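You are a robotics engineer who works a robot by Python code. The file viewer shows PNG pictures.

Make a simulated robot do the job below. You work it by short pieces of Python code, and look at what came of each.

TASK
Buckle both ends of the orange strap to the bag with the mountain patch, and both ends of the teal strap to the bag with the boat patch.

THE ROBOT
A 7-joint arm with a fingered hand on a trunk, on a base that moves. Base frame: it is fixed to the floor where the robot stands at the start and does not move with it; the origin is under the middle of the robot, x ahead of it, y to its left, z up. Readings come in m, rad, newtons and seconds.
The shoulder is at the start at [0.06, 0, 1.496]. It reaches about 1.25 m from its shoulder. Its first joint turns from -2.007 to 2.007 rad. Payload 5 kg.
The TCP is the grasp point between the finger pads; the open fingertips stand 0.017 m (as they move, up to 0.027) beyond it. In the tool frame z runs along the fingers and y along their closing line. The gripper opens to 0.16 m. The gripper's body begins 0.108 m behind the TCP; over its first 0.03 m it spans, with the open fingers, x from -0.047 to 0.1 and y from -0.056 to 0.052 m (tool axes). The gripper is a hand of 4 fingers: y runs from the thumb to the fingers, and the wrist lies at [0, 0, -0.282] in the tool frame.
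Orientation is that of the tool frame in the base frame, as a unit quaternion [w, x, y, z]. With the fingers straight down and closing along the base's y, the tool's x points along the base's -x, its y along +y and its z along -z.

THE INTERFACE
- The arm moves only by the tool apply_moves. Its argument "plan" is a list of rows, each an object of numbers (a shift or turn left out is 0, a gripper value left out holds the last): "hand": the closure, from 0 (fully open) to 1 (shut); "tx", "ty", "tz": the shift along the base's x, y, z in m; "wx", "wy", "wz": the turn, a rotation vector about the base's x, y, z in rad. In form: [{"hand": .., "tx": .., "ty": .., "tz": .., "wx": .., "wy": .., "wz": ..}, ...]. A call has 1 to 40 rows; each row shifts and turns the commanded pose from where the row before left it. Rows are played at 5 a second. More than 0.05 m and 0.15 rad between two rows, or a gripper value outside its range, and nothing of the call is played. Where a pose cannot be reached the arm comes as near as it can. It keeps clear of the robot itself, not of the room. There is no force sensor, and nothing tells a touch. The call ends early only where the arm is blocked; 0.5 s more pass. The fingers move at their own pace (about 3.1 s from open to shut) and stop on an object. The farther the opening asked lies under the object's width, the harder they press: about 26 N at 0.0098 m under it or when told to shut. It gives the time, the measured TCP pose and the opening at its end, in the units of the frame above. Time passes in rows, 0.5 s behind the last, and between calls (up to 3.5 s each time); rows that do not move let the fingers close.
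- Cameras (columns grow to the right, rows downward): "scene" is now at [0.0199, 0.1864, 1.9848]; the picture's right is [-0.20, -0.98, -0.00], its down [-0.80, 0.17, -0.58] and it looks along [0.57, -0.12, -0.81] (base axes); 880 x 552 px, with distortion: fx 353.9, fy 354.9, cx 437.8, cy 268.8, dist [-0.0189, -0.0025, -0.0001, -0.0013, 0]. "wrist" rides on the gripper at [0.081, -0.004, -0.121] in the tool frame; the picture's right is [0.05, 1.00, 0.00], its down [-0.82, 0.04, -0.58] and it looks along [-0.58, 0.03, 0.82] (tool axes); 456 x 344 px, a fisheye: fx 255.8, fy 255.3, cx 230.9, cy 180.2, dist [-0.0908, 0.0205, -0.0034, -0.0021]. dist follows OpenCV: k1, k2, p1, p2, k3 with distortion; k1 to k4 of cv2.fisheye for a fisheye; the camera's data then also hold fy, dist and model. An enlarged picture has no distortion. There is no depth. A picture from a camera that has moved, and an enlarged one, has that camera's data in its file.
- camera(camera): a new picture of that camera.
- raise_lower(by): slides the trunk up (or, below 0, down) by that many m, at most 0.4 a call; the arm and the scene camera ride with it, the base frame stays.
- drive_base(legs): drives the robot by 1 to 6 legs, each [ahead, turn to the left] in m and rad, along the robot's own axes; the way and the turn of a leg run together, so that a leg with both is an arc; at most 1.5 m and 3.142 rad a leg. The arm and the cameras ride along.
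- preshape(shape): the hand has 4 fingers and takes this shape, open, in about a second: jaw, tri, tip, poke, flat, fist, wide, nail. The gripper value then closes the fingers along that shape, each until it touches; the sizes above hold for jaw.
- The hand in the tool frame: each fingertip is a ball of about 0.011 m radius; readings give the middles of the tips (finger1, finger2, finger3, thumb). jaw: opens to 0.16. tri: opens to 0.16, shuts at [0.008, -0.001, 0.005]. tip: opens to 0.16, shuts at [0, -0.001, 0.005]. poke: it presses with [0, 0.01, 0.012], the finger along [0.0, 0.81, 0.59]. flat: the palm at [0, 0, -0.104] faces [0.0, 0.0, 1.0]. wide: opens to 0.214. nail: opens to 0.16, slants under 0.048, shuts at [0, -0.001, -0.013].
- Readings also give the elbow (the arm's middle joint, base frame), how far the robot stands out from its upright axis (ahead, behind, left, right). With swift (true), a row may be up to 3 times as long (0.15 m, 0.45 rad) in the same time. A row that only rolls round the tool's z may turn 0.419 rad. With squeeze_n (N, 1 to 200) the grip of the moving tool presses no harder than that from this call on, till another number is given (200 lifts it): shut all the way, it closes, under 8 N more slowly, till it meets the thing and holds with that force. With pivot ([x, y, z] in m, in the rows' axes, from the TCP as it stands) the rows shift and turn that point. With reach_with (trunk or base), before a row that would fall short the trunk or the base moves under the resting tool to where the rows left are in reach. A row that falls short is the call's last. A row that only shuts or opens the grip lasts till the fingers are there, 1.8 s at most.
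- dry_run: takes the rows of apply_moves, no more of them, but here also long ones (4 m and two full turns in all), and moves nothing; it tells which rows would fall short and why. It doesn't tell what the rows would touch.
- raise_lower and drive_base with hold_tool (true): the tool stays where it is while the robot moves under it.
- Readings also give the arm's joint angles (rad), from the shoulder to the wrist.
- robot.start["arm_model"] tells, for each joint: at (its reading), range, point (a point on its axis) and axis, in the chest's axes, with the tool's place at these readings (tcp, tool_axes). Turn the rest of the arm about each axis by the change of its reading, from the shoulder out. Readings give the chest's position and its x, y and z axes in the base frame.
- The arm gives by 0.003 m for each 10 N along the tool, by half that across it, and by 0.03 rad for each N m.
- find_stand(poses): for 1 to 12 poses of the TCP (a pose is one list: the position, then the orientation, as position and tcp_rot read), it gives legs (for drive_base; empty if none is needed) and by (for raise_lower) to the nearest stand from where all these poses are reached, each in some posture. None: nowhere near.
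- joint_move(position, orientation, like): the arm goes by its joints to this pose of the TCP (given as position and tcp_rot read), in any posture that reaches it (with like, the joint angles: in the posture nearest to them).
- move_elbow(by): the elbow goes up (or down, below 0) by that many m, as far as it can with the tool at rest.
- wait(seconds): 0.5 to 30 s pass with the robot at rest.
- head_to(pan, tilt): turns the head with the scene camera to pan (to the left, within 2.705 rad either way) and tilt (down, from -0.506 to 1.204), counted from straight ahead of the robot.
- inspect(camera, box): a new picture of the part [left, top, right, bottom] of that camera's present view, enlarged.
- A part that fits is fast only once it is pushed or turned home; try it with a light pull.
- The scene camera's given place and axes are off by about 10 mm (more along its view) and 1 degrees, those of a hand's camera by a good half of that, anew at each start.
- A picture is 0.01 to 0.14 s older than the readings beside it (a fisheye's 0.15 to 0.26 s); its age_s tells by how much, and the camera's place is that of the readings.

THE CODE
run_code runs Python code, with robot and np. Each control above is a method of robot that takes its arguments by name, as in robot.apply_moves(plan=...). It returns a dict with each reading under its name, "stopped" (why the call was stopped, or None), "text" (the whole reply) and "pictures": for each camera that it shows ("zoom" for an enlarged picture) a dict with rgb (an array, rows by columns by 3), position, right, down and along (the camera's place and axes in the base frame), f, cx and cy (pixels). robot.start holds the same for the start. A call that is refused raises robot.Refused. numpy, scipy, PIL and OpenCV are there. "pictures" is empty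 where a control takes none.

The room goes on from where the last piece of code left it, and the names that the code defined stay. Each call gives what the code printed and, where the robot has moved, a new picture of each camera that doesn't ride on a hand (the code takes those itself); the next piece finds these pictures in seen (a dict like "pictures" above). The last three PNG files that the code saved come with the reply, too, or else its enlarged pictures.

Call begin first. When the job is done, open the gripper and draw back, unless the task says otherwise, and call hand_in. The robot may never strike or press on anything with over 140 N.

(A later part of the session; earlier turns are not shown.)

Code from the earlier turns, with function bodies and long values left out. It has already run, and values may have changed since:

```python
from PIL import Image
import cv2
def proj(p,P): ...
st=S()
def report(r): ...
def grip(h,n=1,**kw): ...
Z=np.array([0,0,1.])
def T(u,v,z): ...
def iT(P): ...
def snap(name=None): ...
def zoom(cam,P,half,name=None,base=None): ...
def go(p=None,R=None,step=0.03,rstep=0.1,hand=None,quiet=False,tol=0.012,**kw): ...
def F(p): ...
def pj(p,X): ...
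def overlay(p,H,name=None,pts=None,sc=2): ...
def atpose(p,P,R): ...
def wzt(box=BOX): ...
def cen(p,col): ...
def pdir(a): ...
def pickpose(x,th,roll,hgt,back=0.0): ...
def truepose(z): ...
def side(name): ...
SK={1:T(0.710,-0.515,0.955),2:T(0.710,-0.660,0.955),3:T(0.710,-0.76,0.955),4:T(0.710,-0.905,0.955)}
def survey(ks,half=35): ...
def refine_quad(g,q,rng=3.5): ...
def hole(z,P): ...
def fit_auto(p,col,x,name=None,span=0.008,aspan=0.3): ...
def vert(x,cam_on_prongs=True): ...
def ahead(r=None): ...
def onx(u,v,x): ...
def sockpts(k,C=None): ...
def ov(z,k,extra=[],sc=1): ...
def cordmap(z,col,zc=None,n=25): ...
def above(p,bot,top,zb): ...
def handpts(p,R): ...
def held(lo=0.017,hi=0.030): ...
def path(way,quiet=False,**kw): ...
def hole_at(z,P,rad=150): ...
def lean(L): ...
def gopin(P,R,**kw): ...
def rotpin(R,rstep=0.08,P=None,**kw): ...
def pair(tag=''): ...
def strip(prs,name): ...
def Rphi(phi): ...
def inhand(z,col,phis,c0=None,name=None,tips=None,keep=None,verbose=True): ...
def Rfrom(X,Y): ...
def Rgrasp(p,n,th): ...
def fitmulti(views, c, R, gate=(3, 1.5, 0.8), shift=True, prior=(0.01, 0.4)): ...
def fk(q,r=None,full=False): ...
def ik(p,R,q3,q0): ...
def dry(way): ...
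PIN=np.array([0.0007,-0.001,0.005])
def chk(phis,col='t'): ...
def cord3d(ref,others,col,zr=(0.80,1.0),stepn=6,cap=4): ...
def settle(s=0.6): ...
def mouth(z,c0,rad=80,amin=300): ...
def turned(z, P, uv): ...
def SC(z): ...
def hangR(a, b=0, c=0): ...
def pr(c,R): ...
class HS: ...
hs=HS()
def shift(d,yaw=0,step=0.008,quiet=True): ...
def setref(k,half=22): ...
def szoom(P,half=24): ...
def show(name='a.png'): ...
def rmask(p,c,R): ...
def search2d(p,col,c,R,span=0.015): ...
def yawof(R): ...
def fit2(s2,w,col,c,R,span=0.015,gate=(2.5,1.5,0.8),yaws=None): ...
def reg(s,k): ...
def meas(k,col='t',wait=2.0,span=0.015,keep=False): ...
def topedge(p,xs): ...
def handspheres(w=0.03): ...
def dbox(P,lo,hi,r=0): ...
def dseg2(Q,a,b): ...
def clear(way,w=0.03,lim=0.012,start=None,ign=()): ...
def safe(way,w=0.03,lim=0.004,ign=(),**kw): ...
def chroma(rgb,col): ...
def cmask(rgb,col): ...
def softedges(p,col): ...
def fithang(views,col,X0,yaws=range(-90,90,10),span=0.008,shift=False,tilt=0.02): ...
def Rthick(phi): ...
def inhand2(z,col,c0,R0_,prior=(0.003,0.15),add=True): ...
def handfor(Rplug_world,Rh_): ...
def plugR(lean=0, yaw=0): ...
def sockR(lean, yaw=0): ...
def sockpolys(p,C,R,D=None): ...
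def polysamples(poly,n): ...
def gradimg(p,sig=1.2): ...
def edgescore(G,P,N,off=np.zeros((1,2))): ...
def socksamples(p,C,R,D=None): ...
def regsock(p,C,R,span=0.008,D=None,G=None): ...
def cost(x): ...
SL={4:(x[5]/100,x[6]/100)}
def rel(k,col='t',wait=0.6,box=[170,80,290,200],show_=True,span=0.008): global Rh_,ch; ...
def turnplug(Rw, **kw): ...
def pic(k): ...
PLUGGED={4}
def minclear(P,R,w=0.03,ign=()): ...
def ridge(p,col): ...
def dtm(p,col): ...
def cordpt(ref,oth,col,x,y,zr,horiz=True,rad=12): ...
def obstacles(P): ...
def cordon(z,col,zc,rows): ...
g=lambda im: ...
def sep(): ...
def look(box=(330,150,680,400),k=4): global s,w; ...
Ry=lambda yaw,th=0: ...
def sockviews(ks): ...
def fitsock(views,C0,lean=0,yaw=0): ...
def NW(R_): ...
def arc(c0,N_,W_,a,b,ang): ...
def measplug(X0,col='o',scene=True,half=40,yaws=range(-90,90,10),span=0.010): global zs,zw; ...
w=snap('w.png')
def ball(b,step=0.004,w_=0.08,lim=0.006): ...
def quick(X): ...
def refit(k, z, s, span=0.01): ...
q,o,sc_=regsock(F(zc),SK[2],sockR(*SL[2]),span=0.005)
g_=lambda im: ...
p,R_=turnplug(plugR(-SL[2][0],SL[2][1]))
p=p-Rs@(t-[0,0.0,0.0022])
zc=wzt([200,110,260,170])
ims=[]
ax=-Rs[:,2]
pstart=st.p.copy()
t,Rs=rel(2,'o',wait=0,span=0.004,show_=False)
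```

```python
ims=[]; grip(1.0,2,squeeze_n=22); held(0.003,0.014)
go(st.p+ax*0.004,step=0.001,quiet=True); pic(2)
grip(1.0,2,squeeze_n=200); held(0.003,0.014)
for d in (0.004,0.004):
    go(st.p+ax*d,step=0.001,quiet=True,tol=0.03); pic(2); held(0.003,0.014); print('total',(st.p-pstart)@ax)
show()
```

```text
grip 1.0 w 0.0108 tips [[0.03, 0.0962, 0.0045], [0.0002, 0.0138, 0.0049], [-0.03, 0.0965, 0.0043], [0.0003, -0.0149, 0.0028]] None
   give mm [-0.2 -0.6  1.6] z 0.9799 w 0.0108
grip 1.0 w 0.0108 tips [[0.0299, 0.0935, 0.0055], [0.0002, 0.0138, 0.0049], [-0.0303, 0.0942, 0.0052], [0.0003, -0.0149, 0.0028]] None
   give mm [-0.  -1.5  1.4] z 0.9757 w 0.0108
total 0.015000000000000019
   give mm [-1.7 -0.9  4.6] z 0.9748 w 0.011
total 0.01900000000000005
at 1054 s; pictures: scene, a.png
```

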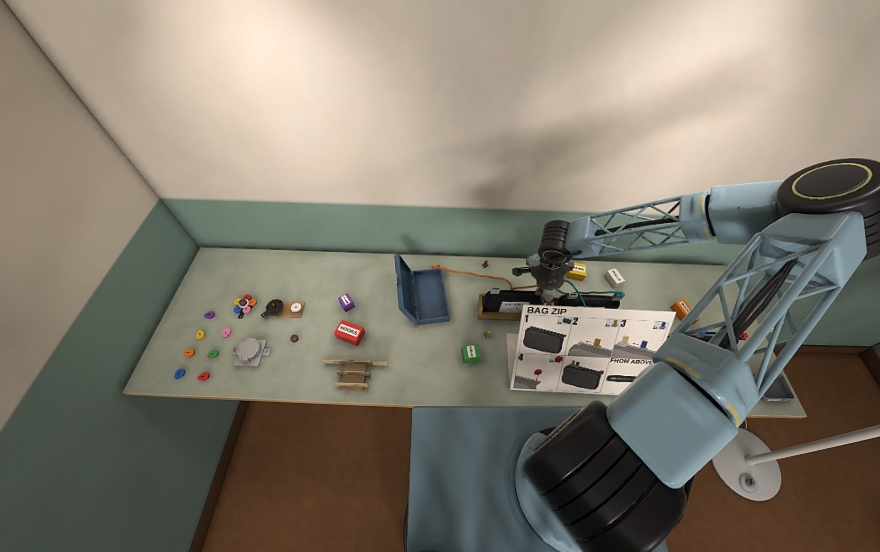

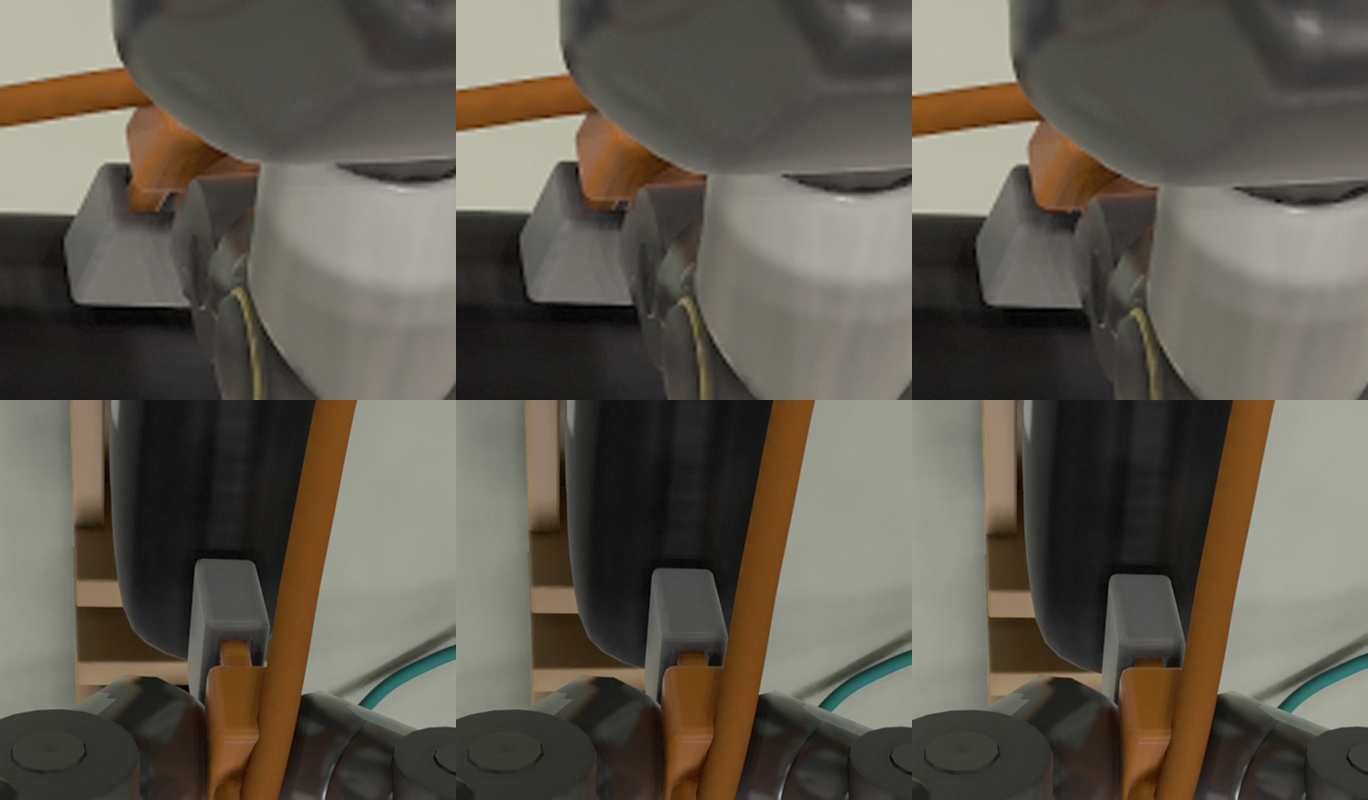

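```python
ims=[]
for d in (0.003,0.003,0.003):
    go(st.p+ax*d,step=0.001,quiet=True,tol=0.03); pic(2); held(0.003,0.014); print('total',(st.p-pstart)@ax, st.last['fingertips'][1],st.last['fingertips'][3])
show()
```

```text
give mm [-0.2 -1.1  6.1] z 0.9734 w 0.0111
total 0.02200000000000002 [0.0002, 0.0138, 0.0049] [0.0003, -0.0149, 0.0028]
   give mm [ 0.8 -1.7  4.3] z 0.9687 w 0.0114
total 0.024999999999999984 [0.0002, 0.0138, 0.0049] [0.0003, -0.0149, 0.0028]
   give mm [-0.2  0.   7.2] z 0.9685 w 0.0116
total 0.027999999999999952 [0.0002, 0.0138, 0.0049] [0.0002, -0.0133, 0.0023]
at 1058 s; pictures: scene, a.png
```

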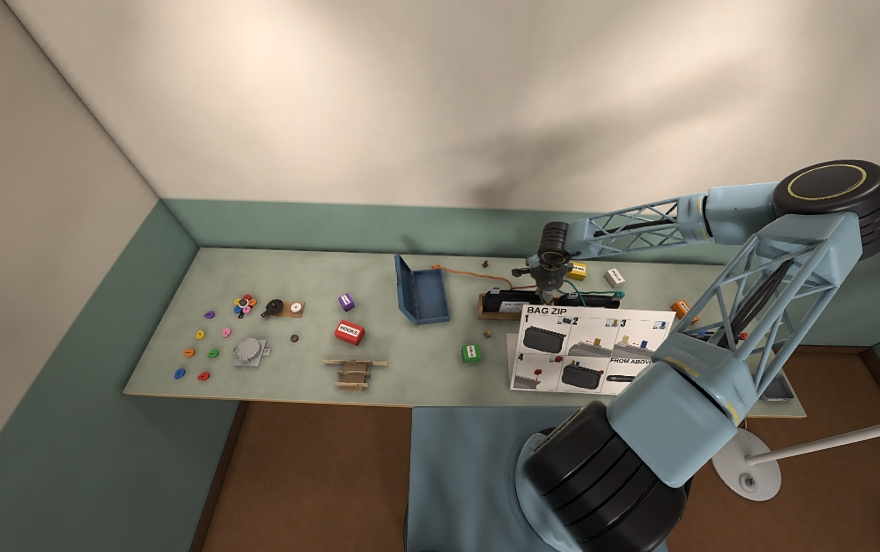

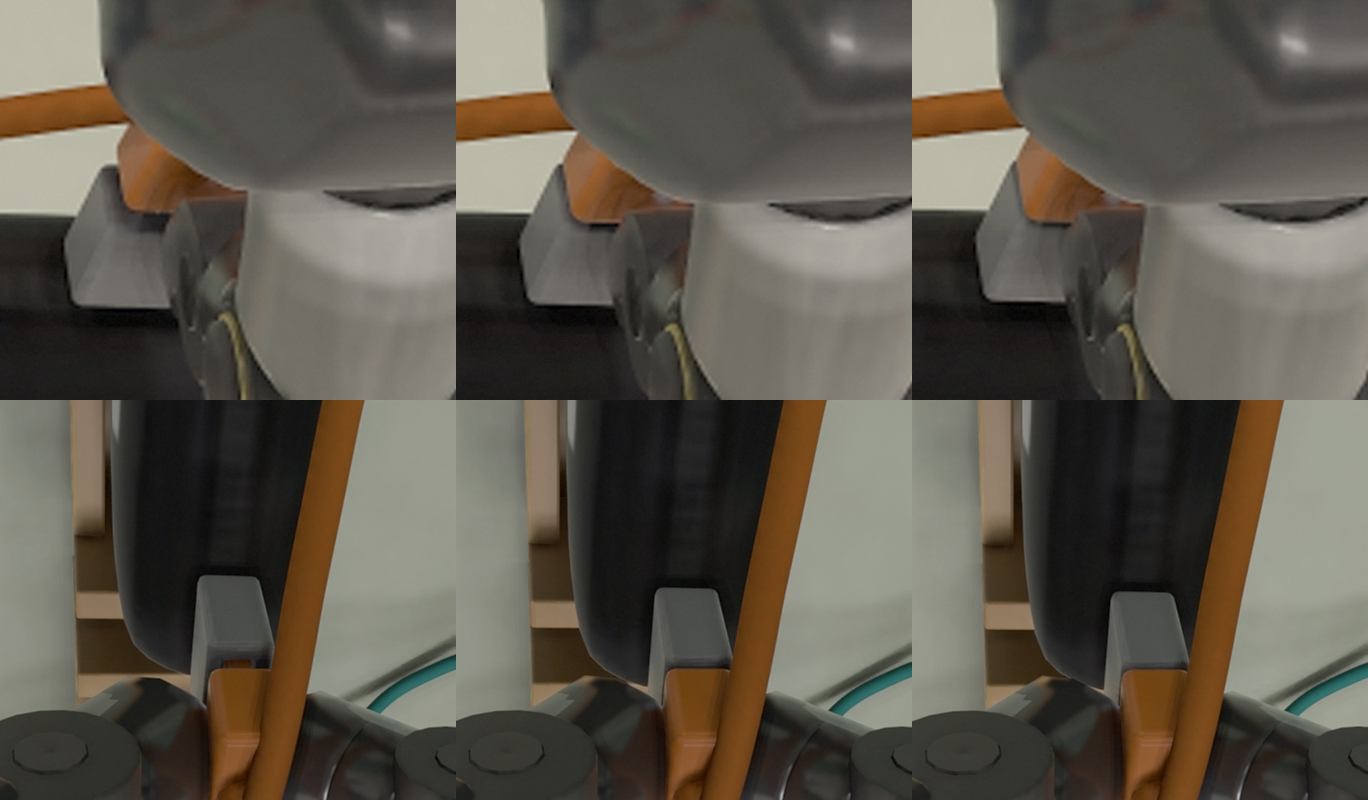

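```python
ims=[]
go(st.p+ax*0.002,step=0.001,quiet=True,tol=0.03); pic(2)
go(st.p-ax*0.0095,step=0.002,quiet=True,tol=0.03); pic(2)
go(st.p-ax*0.007,step=0.001,quiet=True,tol=0.03); pic(2)
go(st.p+ax*0.0055,step=0.001,quiet=True,tol=0.03); pic(2); show()
```

```text
give mm [-0.4  0.2  8.9] z 0.9682 w 0.0118
   give mm [-0.5 -0.7  1.2] z 0.97 w 0.0111
   give mm [-1.1 -0.4  0. ] z 0.9758 w 0.0108
   give mm [0.3 0.3 0.3] z 0.9707 w 0.0108
at 1065 s; pictures: scene, a.png
```

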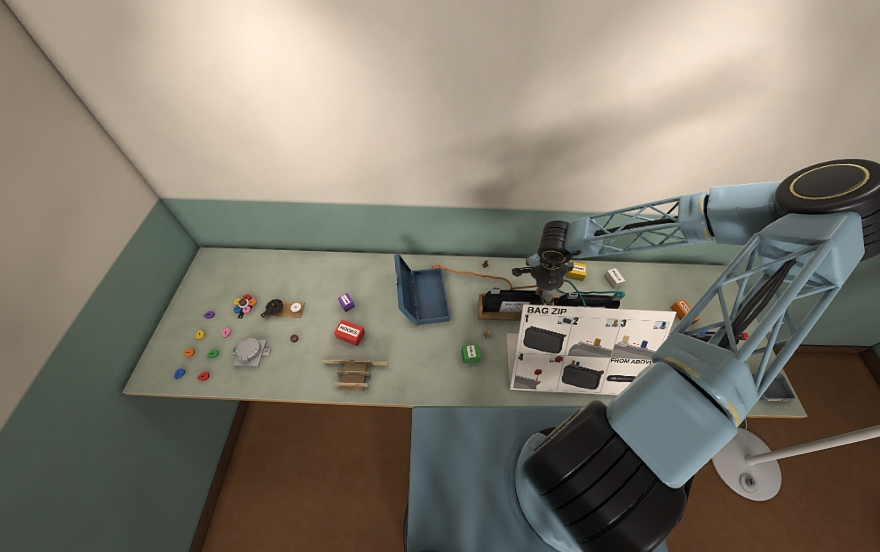

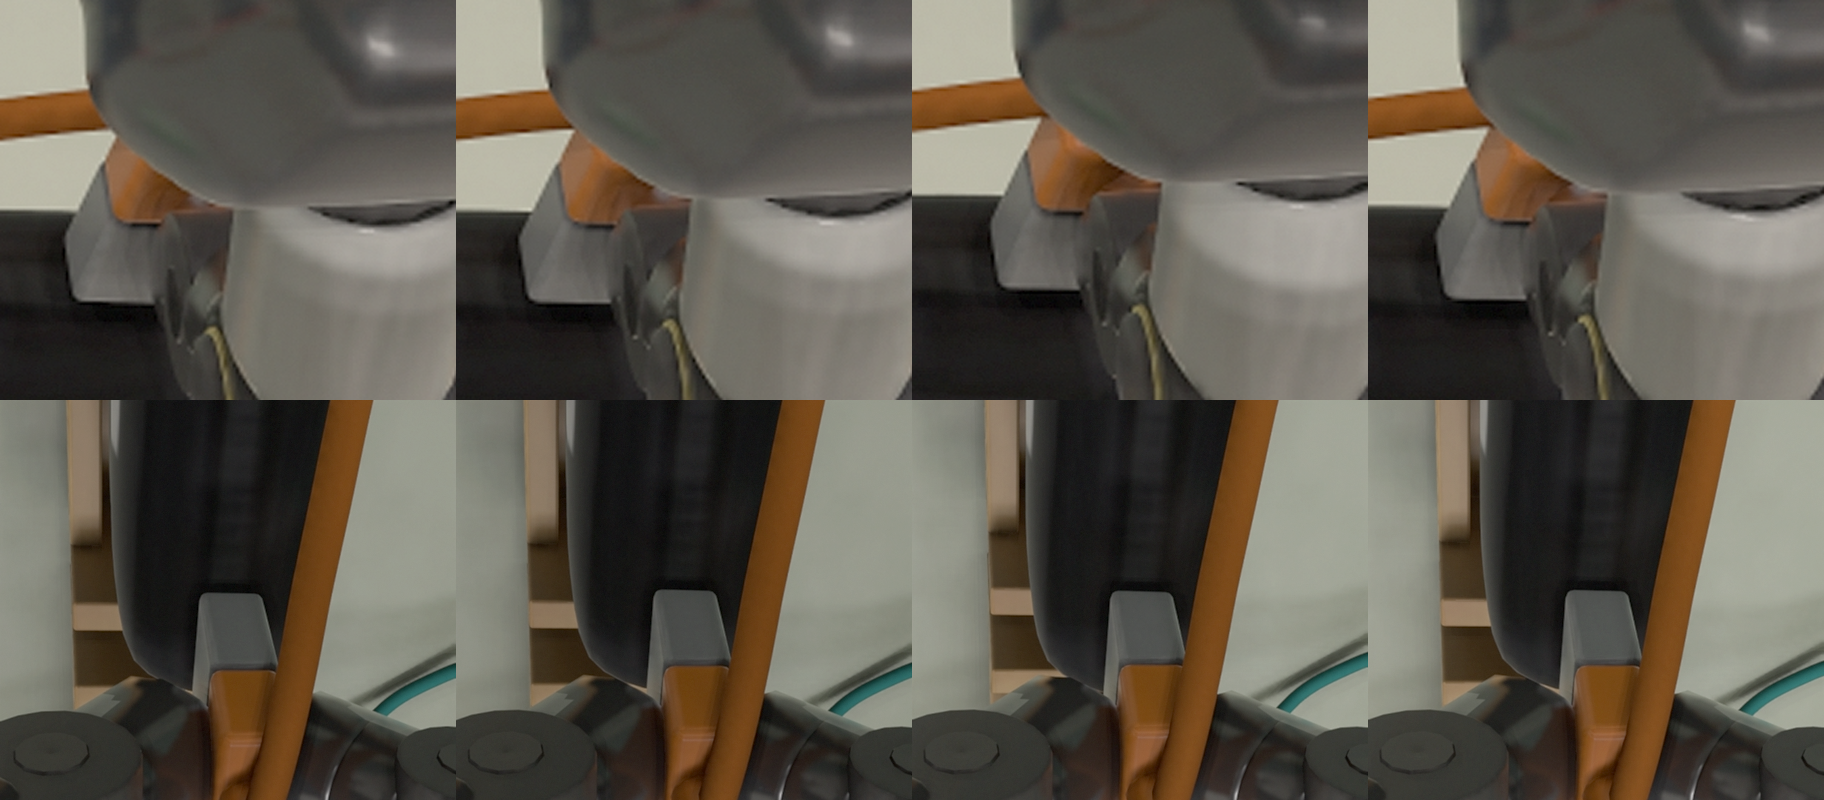

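```python
grip(0.82,4,squeeze_n=10); go(st.p-ax*0.06,step=0.008,quiet=True); PLUGGED.add(2)
grip(0.6,3)
way=[(T(0.74,-0.60,1.10),Ry(75,0),0.015),(T(0.82,-0.50,1.12),Ry(75,0),0.015)]
safe(way,w=0.065,lim=0.008); settle(0.8); look(box=(400,220,640,345),k=6); v1=w
```

```text
grip 0.82 w 0.0293 tips [[0.0295, 0.1242, -0.0137], [-0.0002, 0.0249, 0.0062], [-0.0296, 0.1241, -0.0131], [-0.0012, -0.0272, 0.0039]] None
grip 0.6 w 0.0634 tips [[0.0296, 0.1249, -0.0144], [-0.0004, 0.0426, 0.0064], [-0.0296, 0.1241, -0.0131], [-0.0001, -0.0436, 0.0033]] None
  clearance mm: {}
sep 0.0863 tcp [ 0.8208 -0.5009  1.125 ]
at 1075 s; pictures: scene, s.png, w.png
```

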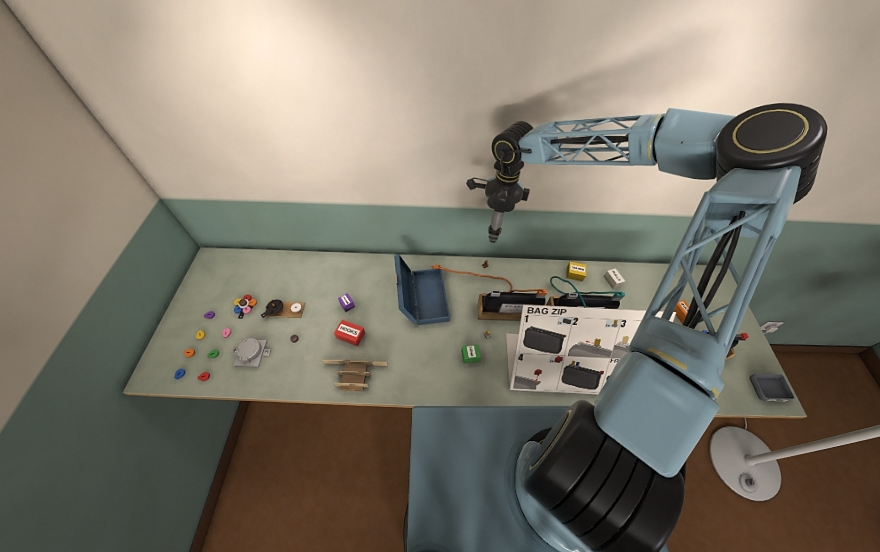

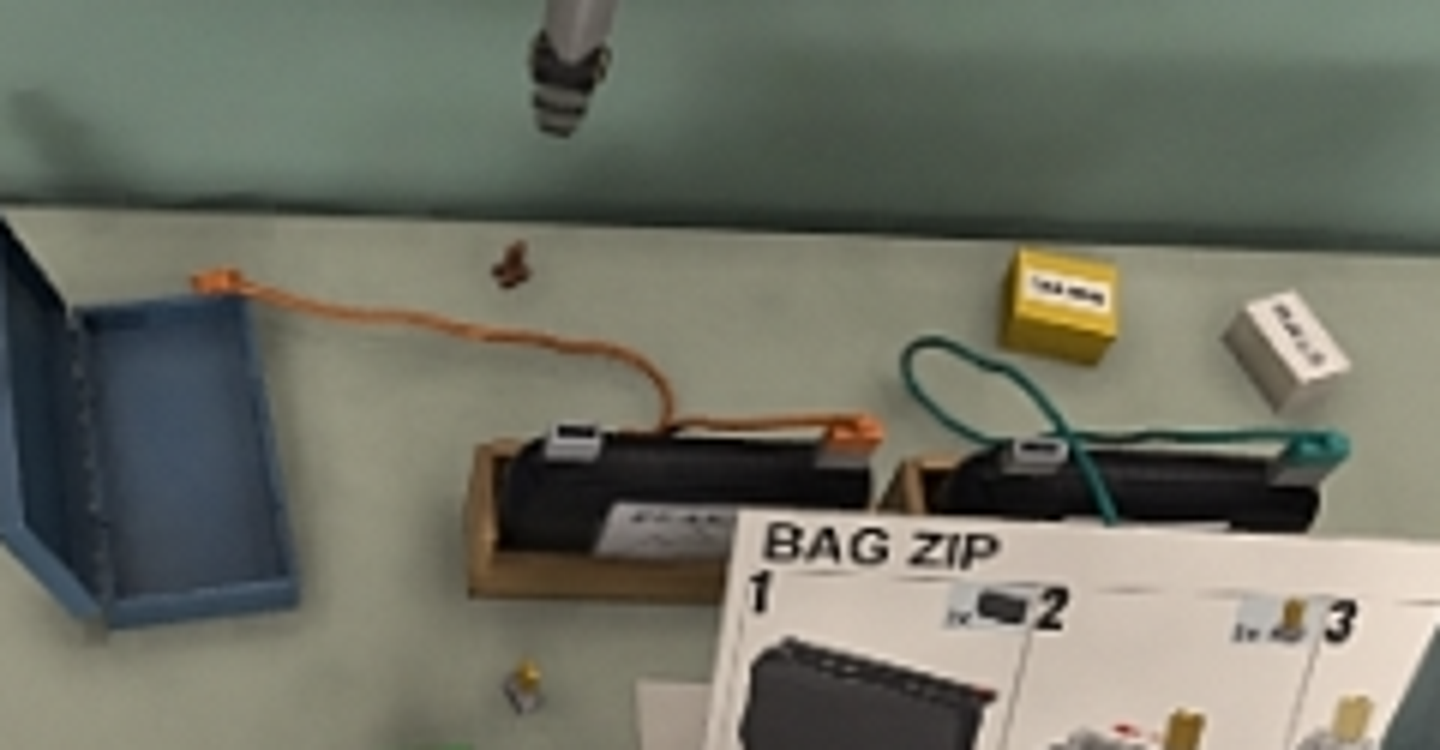

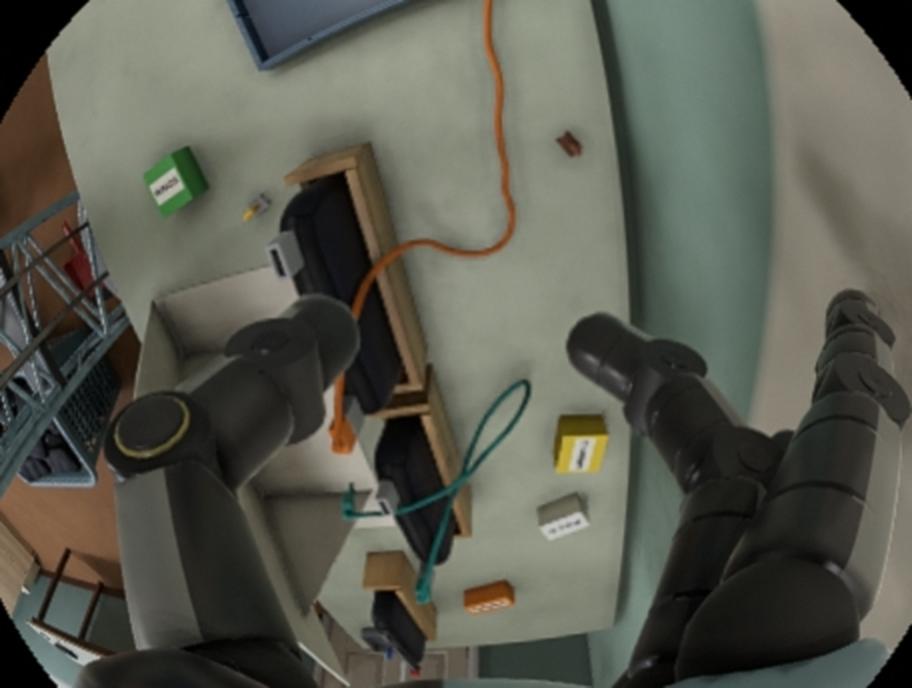

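```python
vs=[]
for P in (T(0.82,-0.385,1.02),T(0.765,-0.385,1.02)):
    safe([(P+0.05*Z,Ry(75,0),0.02),(P,Ry(75,0),0.015)],w=0.065,lim=0.008); settle(0.8); vs.append(snap())
Image.fromarray(np.hstack([cv2.resize(v['rgb'],(912,688),interpolation=cv2.INTER_CUBIC) for v in vs])).save('w.png')
C3=cord3d(vs[0],[vs[1],v1],'o',zr=(0.795,0.99),stepn=10)
print(np.round(C3[np.argsort(C3[:,1])],3))
```

```text
clearance mm: {}
  clearance mm: {}
[[275.     26.      0.894  -0.309   0.795   4.115]
 [263.     34.      0.868  -0.316   0.87    4.005]
 [280.     35.      0.895  -0.322   0.817   4.523]
 [269.     43.      0.875  -0.33    0.842   4.33 ]
 [266.     53.      0.87   -0.343   0.835   4.007]
 [264.     63.      0.865  -0.354   0.843   4.053]
 [265.     73.      0.866  -0.371   0.822   0.705]
 [264.     83.      0.862  -0.383   0.826   0.049]
 [263.     93.      0.858  -0.396   0.829   0.071]
 [264.    103.      0.858  -0.41    0.826   0.323]
 [267.    113.      0.86   -0.426   0.824   0.339]
 [269.    123.      0.86   -0.439   0.829   0.479]
 [268.    134.      0.857  -0.456   0.826   0.063]
 [267.    144.      0.853  -0.473   0.823   0.262]
 [267.    155.      0.851  -0.487   0.829   0.391]
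 [268.    165.      0.85   -0.498   0.838   4.   ]
 [269.    175.      0.849  -0.522   0.829   4.006]
 [270.    185.      0.848  -0.519   0.857   4.013]
 [270.    196.      0.845  -0.528   0.87    4.01 ]
 [226.    209.      0.767  -0.6     0.8     4.323]
 [217.    214.      0.761  -0.566   0.848   0.069]
 [209.    222.      0.749  -0.566   0.865   0.882]
 [202.    230.      0.739  -0.567   0.879   1.043]
 [197.    239.      0.73   -0.573   0.891   0.463]
 [194.    249.      0.726  -0.578   0.906   0.374]
 [191.    259.      0.725  -0.573   0.929   0.768]
 [189.    269.      0.716  -0.593   0.932   4.022]
 [306.    278.      0.873  -0.562   0.99    8.   ]
 [187.    279.      0.711  -0.601   0.944   4.033]
 [186.    289.      0.703  -0.621   0.95    1.564]
 [186.    300.      0.699  -0.636   0.962   0.062]
 [191.    309.      0.697  -0.666   0.964   1.006]
 [254.    328.      0.794  -0.708   0.99    8.   ]
 [244.    332.      0.762  -0.811   0.959   4.011]]
at 1082 s; pictures: scene, w.png
```

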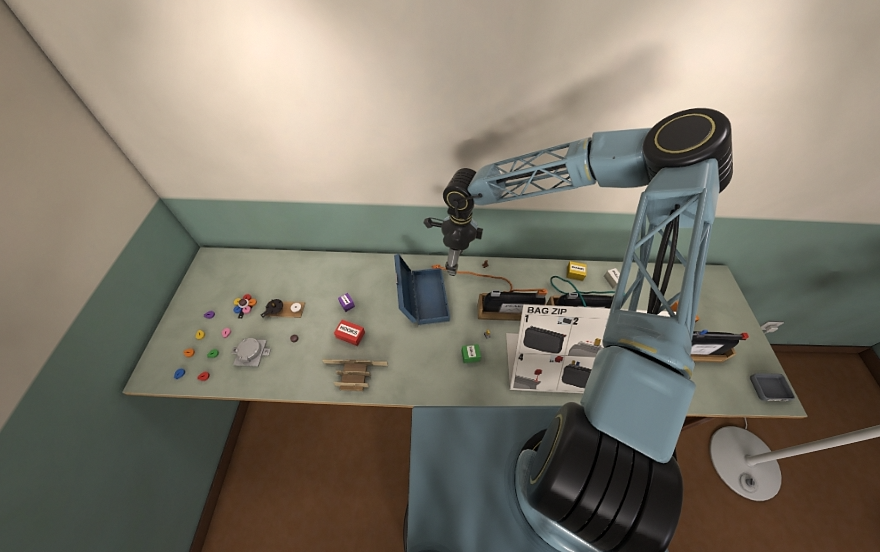

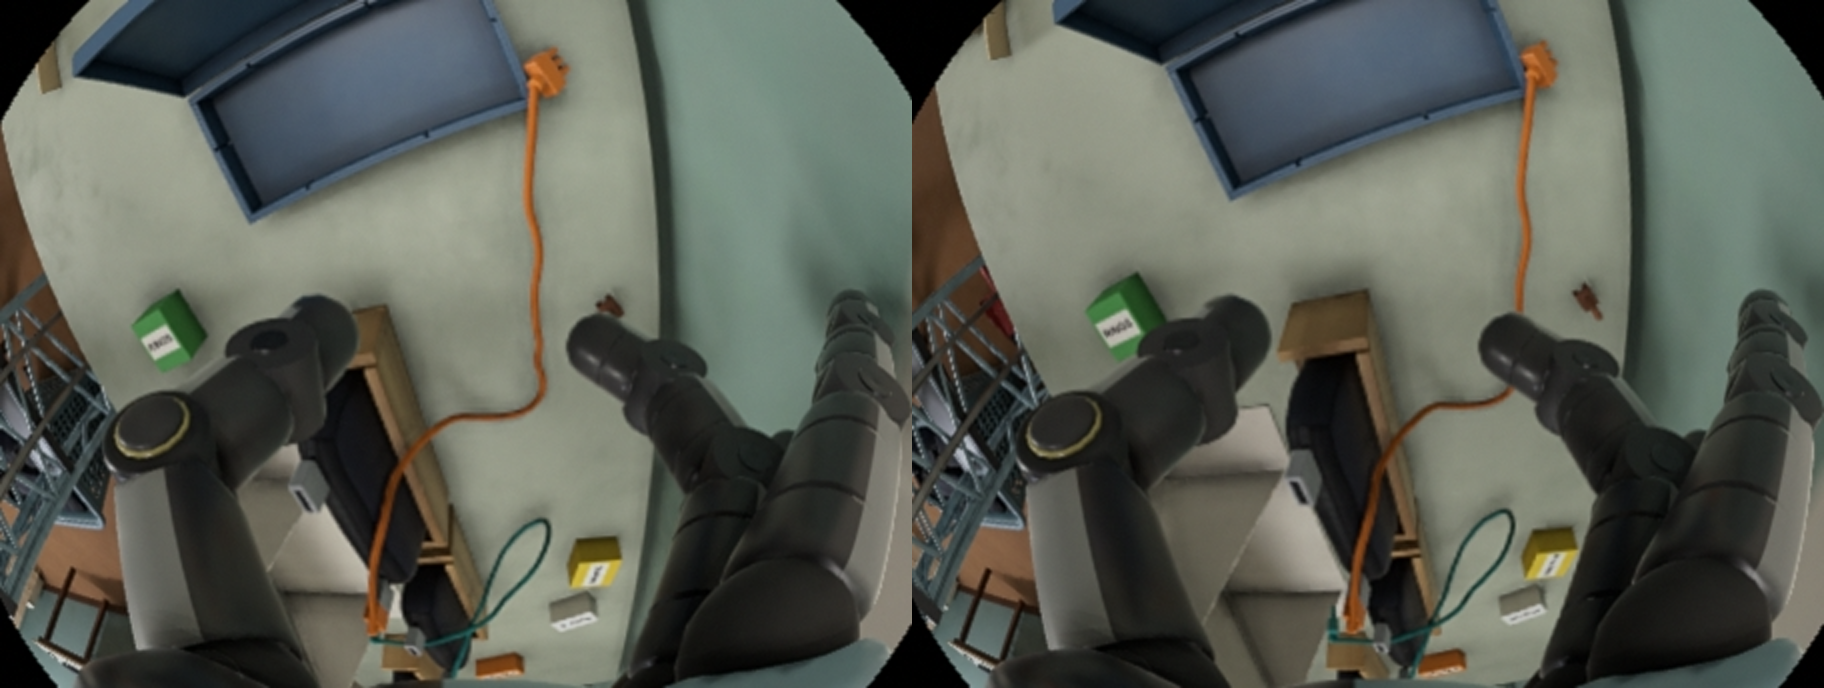

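```python
Rq=Ry(-105,0); Pc=T(0.858,-0.45,0.827)
for yaw in (-95,-100,-105,-110,-115):
    print(yaw,[(lambda b:(round(b[0]*1000),b[1],b[2]))(minclear(Pc+0.011*Z*0+T(0,dv,0),Ry(yaw,0),w=0.035,ign=('table',))) for dv in (0.01,0,-0.01)])
way=[(T(0.80,-0.42,1.10),Ry(75,0),0.02),(T(0.80,-0.44,1.10),Ry(-15,0),0.02),(T(0.82,-0.45,1.10),Rq,0.02)]
r=dry([(P-R@PIN,R) for P,R,_ in way]+[(Pc,Rq)]); assert 'every row' in r['text']
safe(way,w=0.065,lim=0.008)
r=robot.preshape(shape='nail'); st.last=r; grip(0.78,4,squeeze_n=8); report(st.last)
vs=[]
for P in (T(0.838,-0.45,0.93),T(0.868,-0.45,0.93)):
    safe([(P+0.03*Z,Rq,0.02),(P,Rq,0.01)],w=0.04,lim=0.008); settle(0.8); vs.append(snap())
Image.fromarray(np.hstack([cv2.resize(v['rgb'],(912,688),interpolation=cv2.INTER_CUBIC) for v in vs])).save('w.png')
for v in vs: print(proj(F(v),Pc))
```

```text
-95 [(3, 'cradleM', 'idle1'), (-7, 'cradleM', 'idle1'), (-16, 'cradleM', 'idle1')]
-100 [(12, 'bluebox', 'idle3'), (3, 'cradleM', 'idle1'), (-7, 'cradleM', 'idle1')]
-105 [(3, 'bluebox', 'idle3'), (12, 'bluebox', 'idle3'), (3, 'cradleM', 'idle1')]
-110 [(-4, 'bluebox', 'idle3'), (3, 'bluebox', 'idle3'), (12, 'bluebox', 'idle3')]
-115 [(-5, 'bluebox', 'idle3'), (-4, 'bluebox', 'idle3'), (4, 'bluebox', 'idle3')]
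6 every row is in reach
fingertips at the last pose, as now bent (base frame): [[0.812, -0.277, 0.841], [0.896, -0.25, 0.819], [0.816, -0.217, 0.84], [0.982, -0.253, 0.821]]
  clearance mm: {}
grip 0.78 w 0.0355 tips [[0.03, 0.1239, -0.0133], [0.0, 0.0287, -0.0114], [-0.0304, 0.1248, -0.015], [0.0004, -0.0298, -0.014]] None
t 1094.6 pos [ 0.9009 -0.2604  1.1023] err mm [ 2.9 -2.7 -2.7] rot err [0.    0.006 0.   ] w 0.0355 q [ 0.36  0.9   0.64  1.74  2.4  -0.77  0.95] 
  clearance mm: {}
  clearance mm: {}
[[214.5721 117.9995]]
[[243.9889 112.0126]]
at 1101 s; pictures: scene, w.png
```

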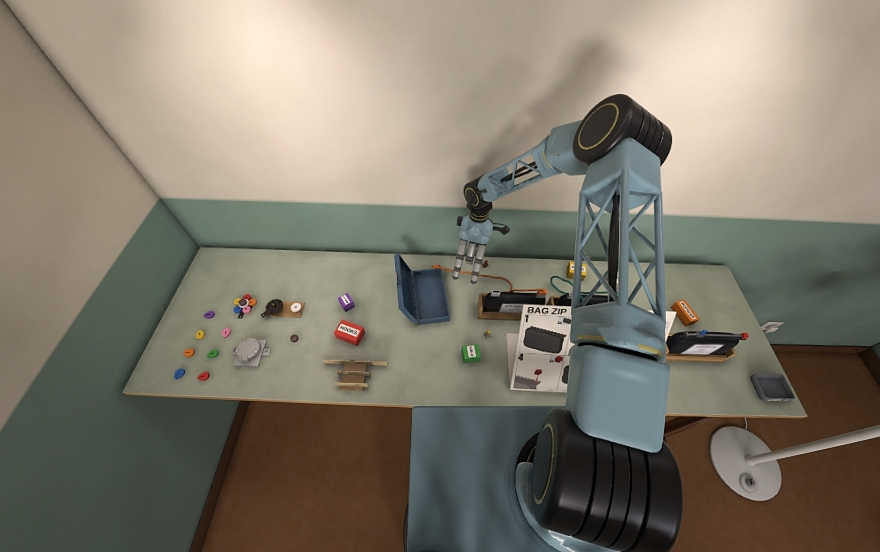

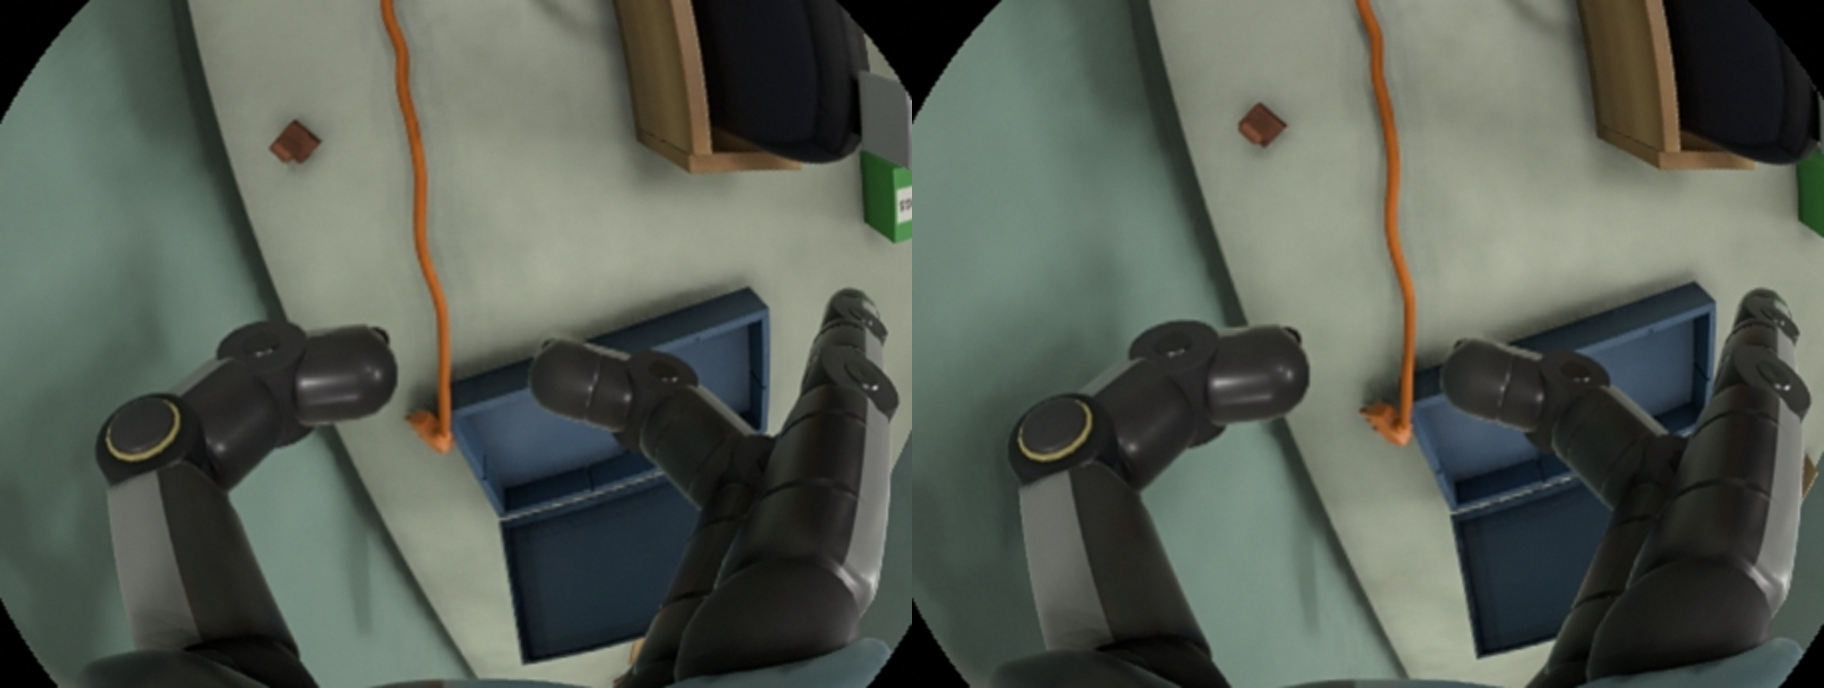

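```python
for y in (108,118,128): print([ (np.round(iT(a),4),round(b,1)) for a,b in [cordpt(vs[0],vs[1],'o',210,y,(0.795,0.86))]])
Pc,_=cordpt(vs[0],vs[1],'o',210,118,(0.795,0.86)); yq=Rq[:,1]
zz=[]
for d in (0.014,-0.012):
    safe([(Pc+yq*d+0.04*Z,Rq,0.008)],w=0.04,lim=0.004); settle(0.8); zz.append(zoom('wrist',Pc,40))
x,y=pj(F(zz[0]),Pc[None])[0]
P2,wd=cordpt(zz[0],zz[1],'o',x,y,(0.795,0.86),rad=40); print(iT(P2),wd)
dp=np.mean([truepose(q)[0]-q['cmd'][0] for q in zz],0); print([iT(truepose(q)[0]-q['cmd'][0]) for q in zz])
ims=[overlay(q,[],pts=pj(F(q),P2[None]),sc=1) for q in zz]; show()
```

```text
[(array([ 0.8606, -0.4614,  0.828 ]), np.float64(4.1))]
[(array([ 0.8627, -0.45  ,  0.8245]), np.float64(4.0))]
[(array([ 0.8633, -0.4403,  0.8267]), np.float64(3.2))]
  clearance mm: {}
  clearance mm: {}
[ 0.8639 -0.4425  0.8095] 5.934554783835529
[array([ 0.0004, -0.0008, -0.0031]), array([ 0.0023, -0.0024, -0.0021])]
at 1106 s; pictures: scene, a.png
```

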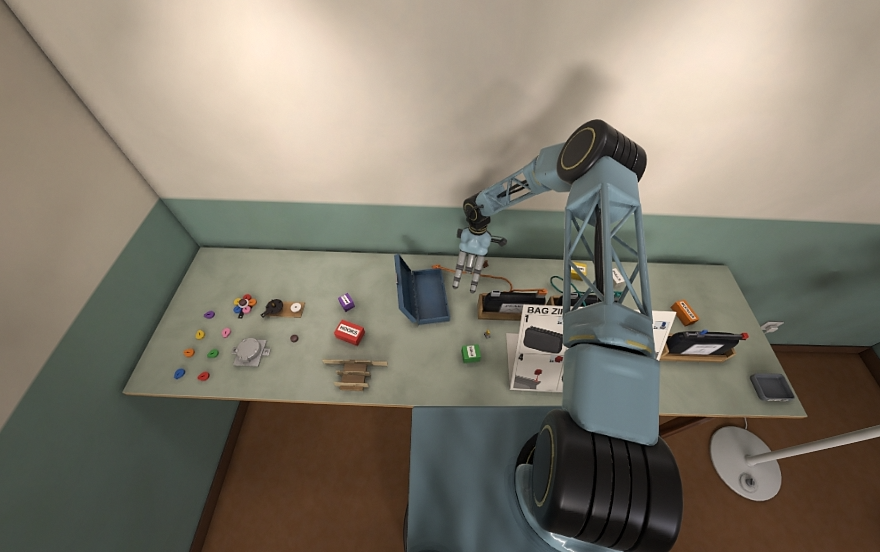

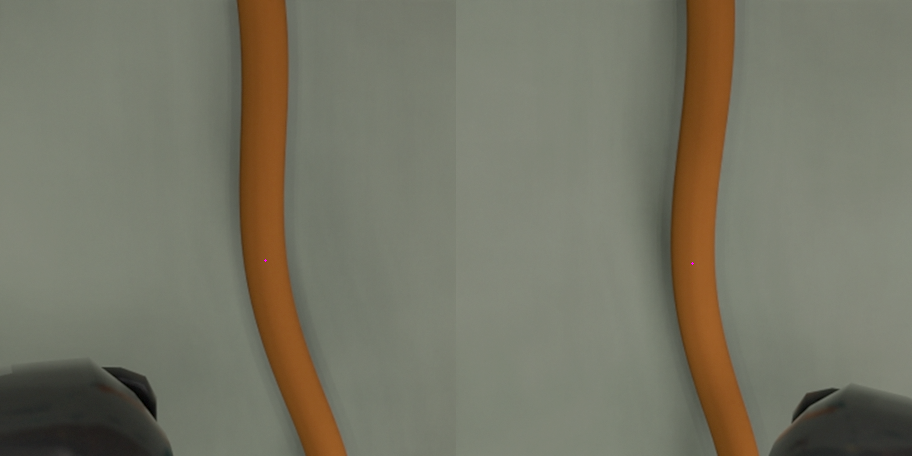

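```python
Pk=T(0.863,-0.449,0.819)-dp
safe([(Pk+Rq@PIN+0.02*Z,Rq,0.008),(Pk+Rq@PIN,Rq,0.005)],w=0.035,lim=0.003,ign=('table',)); settle(0.5)
ims=[wzt([170,130,290,250])['rgb']]
grip(0.9,2,squeeze_n=8); grip(1.0,6,squeeze_n=8); settle(0.8); print(sep(),st.last['gripper_width'])
ims.append(wzt([170,130,290,250])['rgb']); show(); w=snap('w.png')
```

```text
clearance mm: {'bluebox': (9, 'idle3')}
grip 0.9 w 0.0168 tips [[0.0292, 0.1237, -0.0133], [-0.0002, 0.0184, -0.0124], [-0.0299, 0.1241, -0.0139], [0.0, -0.0213, -0.0138]] None
grip 1.0 w 0.0 tips [[0.0301, 0.105, 0.0002], [-0.0001, 0.0079, -0.0113], [-0.0297, 0.1032, 0.001], [0.0002, -0.0133, -0.0123]] None
0.021225691979297166 0.0
at 1114 s; pictures: scene, a.png, w.png
```

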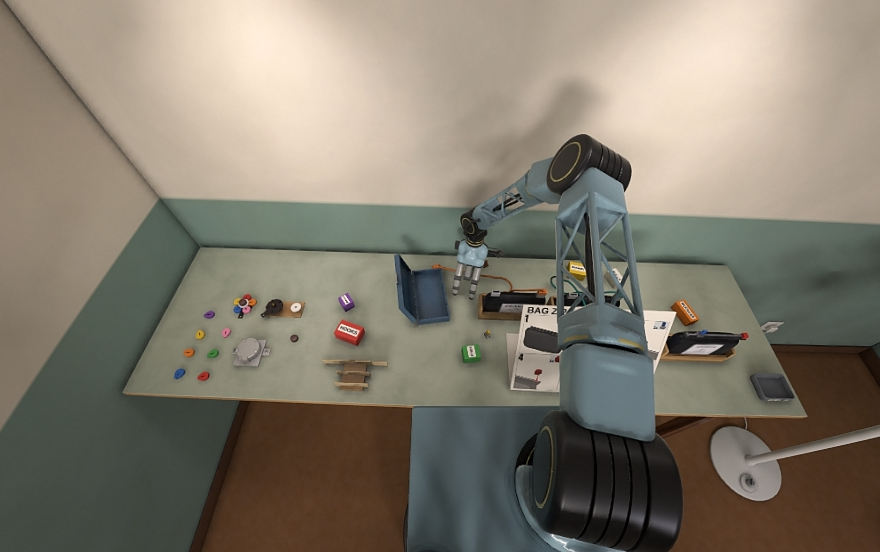

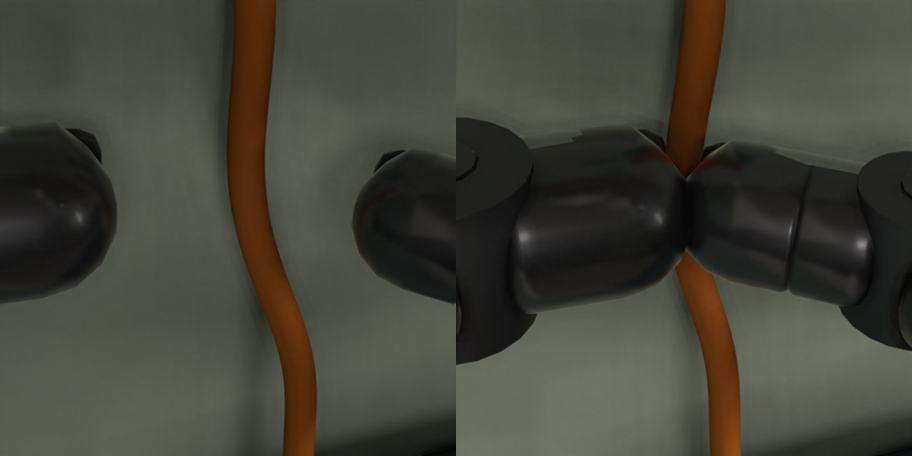

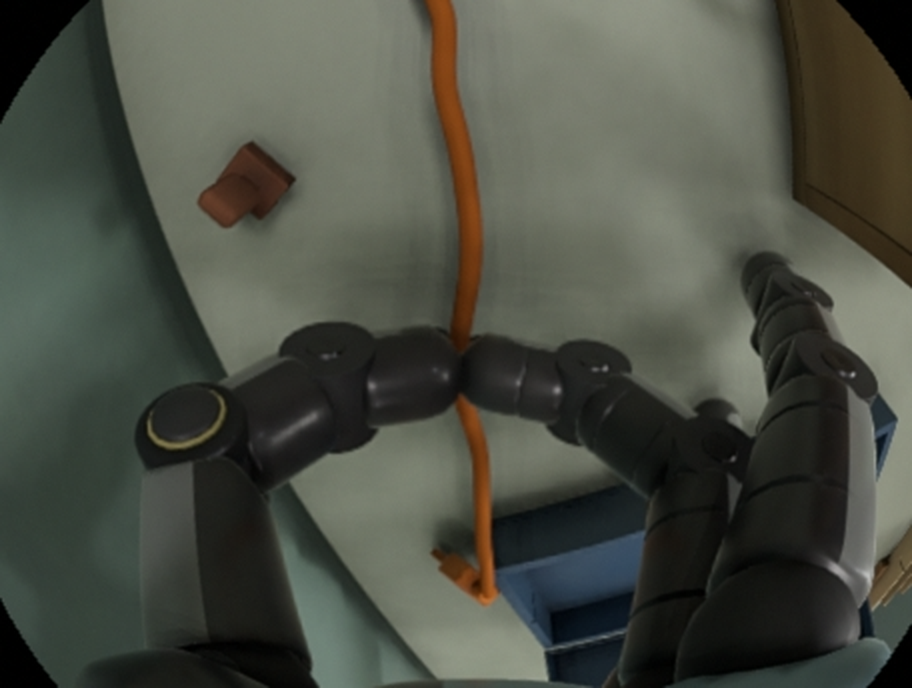

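```python
go(st.p+0.05*Z,step=0.006,quiet=True); settle(0.6); print(sep())
ims=[wzt([170,130,290,250])['rgb']]
go(st.p+T(-0.01,0,0.06),step=0.008,quiet=True); settle(0.8); ims.append(wzt([170,130,290,250])['rgb']); show(); look(box=(400,200,640,345),k=6)
```

```text
0.0197438598050128
sep 0.0197 tcp [ 0.8517 -0.4474  0.9316]
at 1120 s; pictures: scene, a.png, s.png, w.png
```

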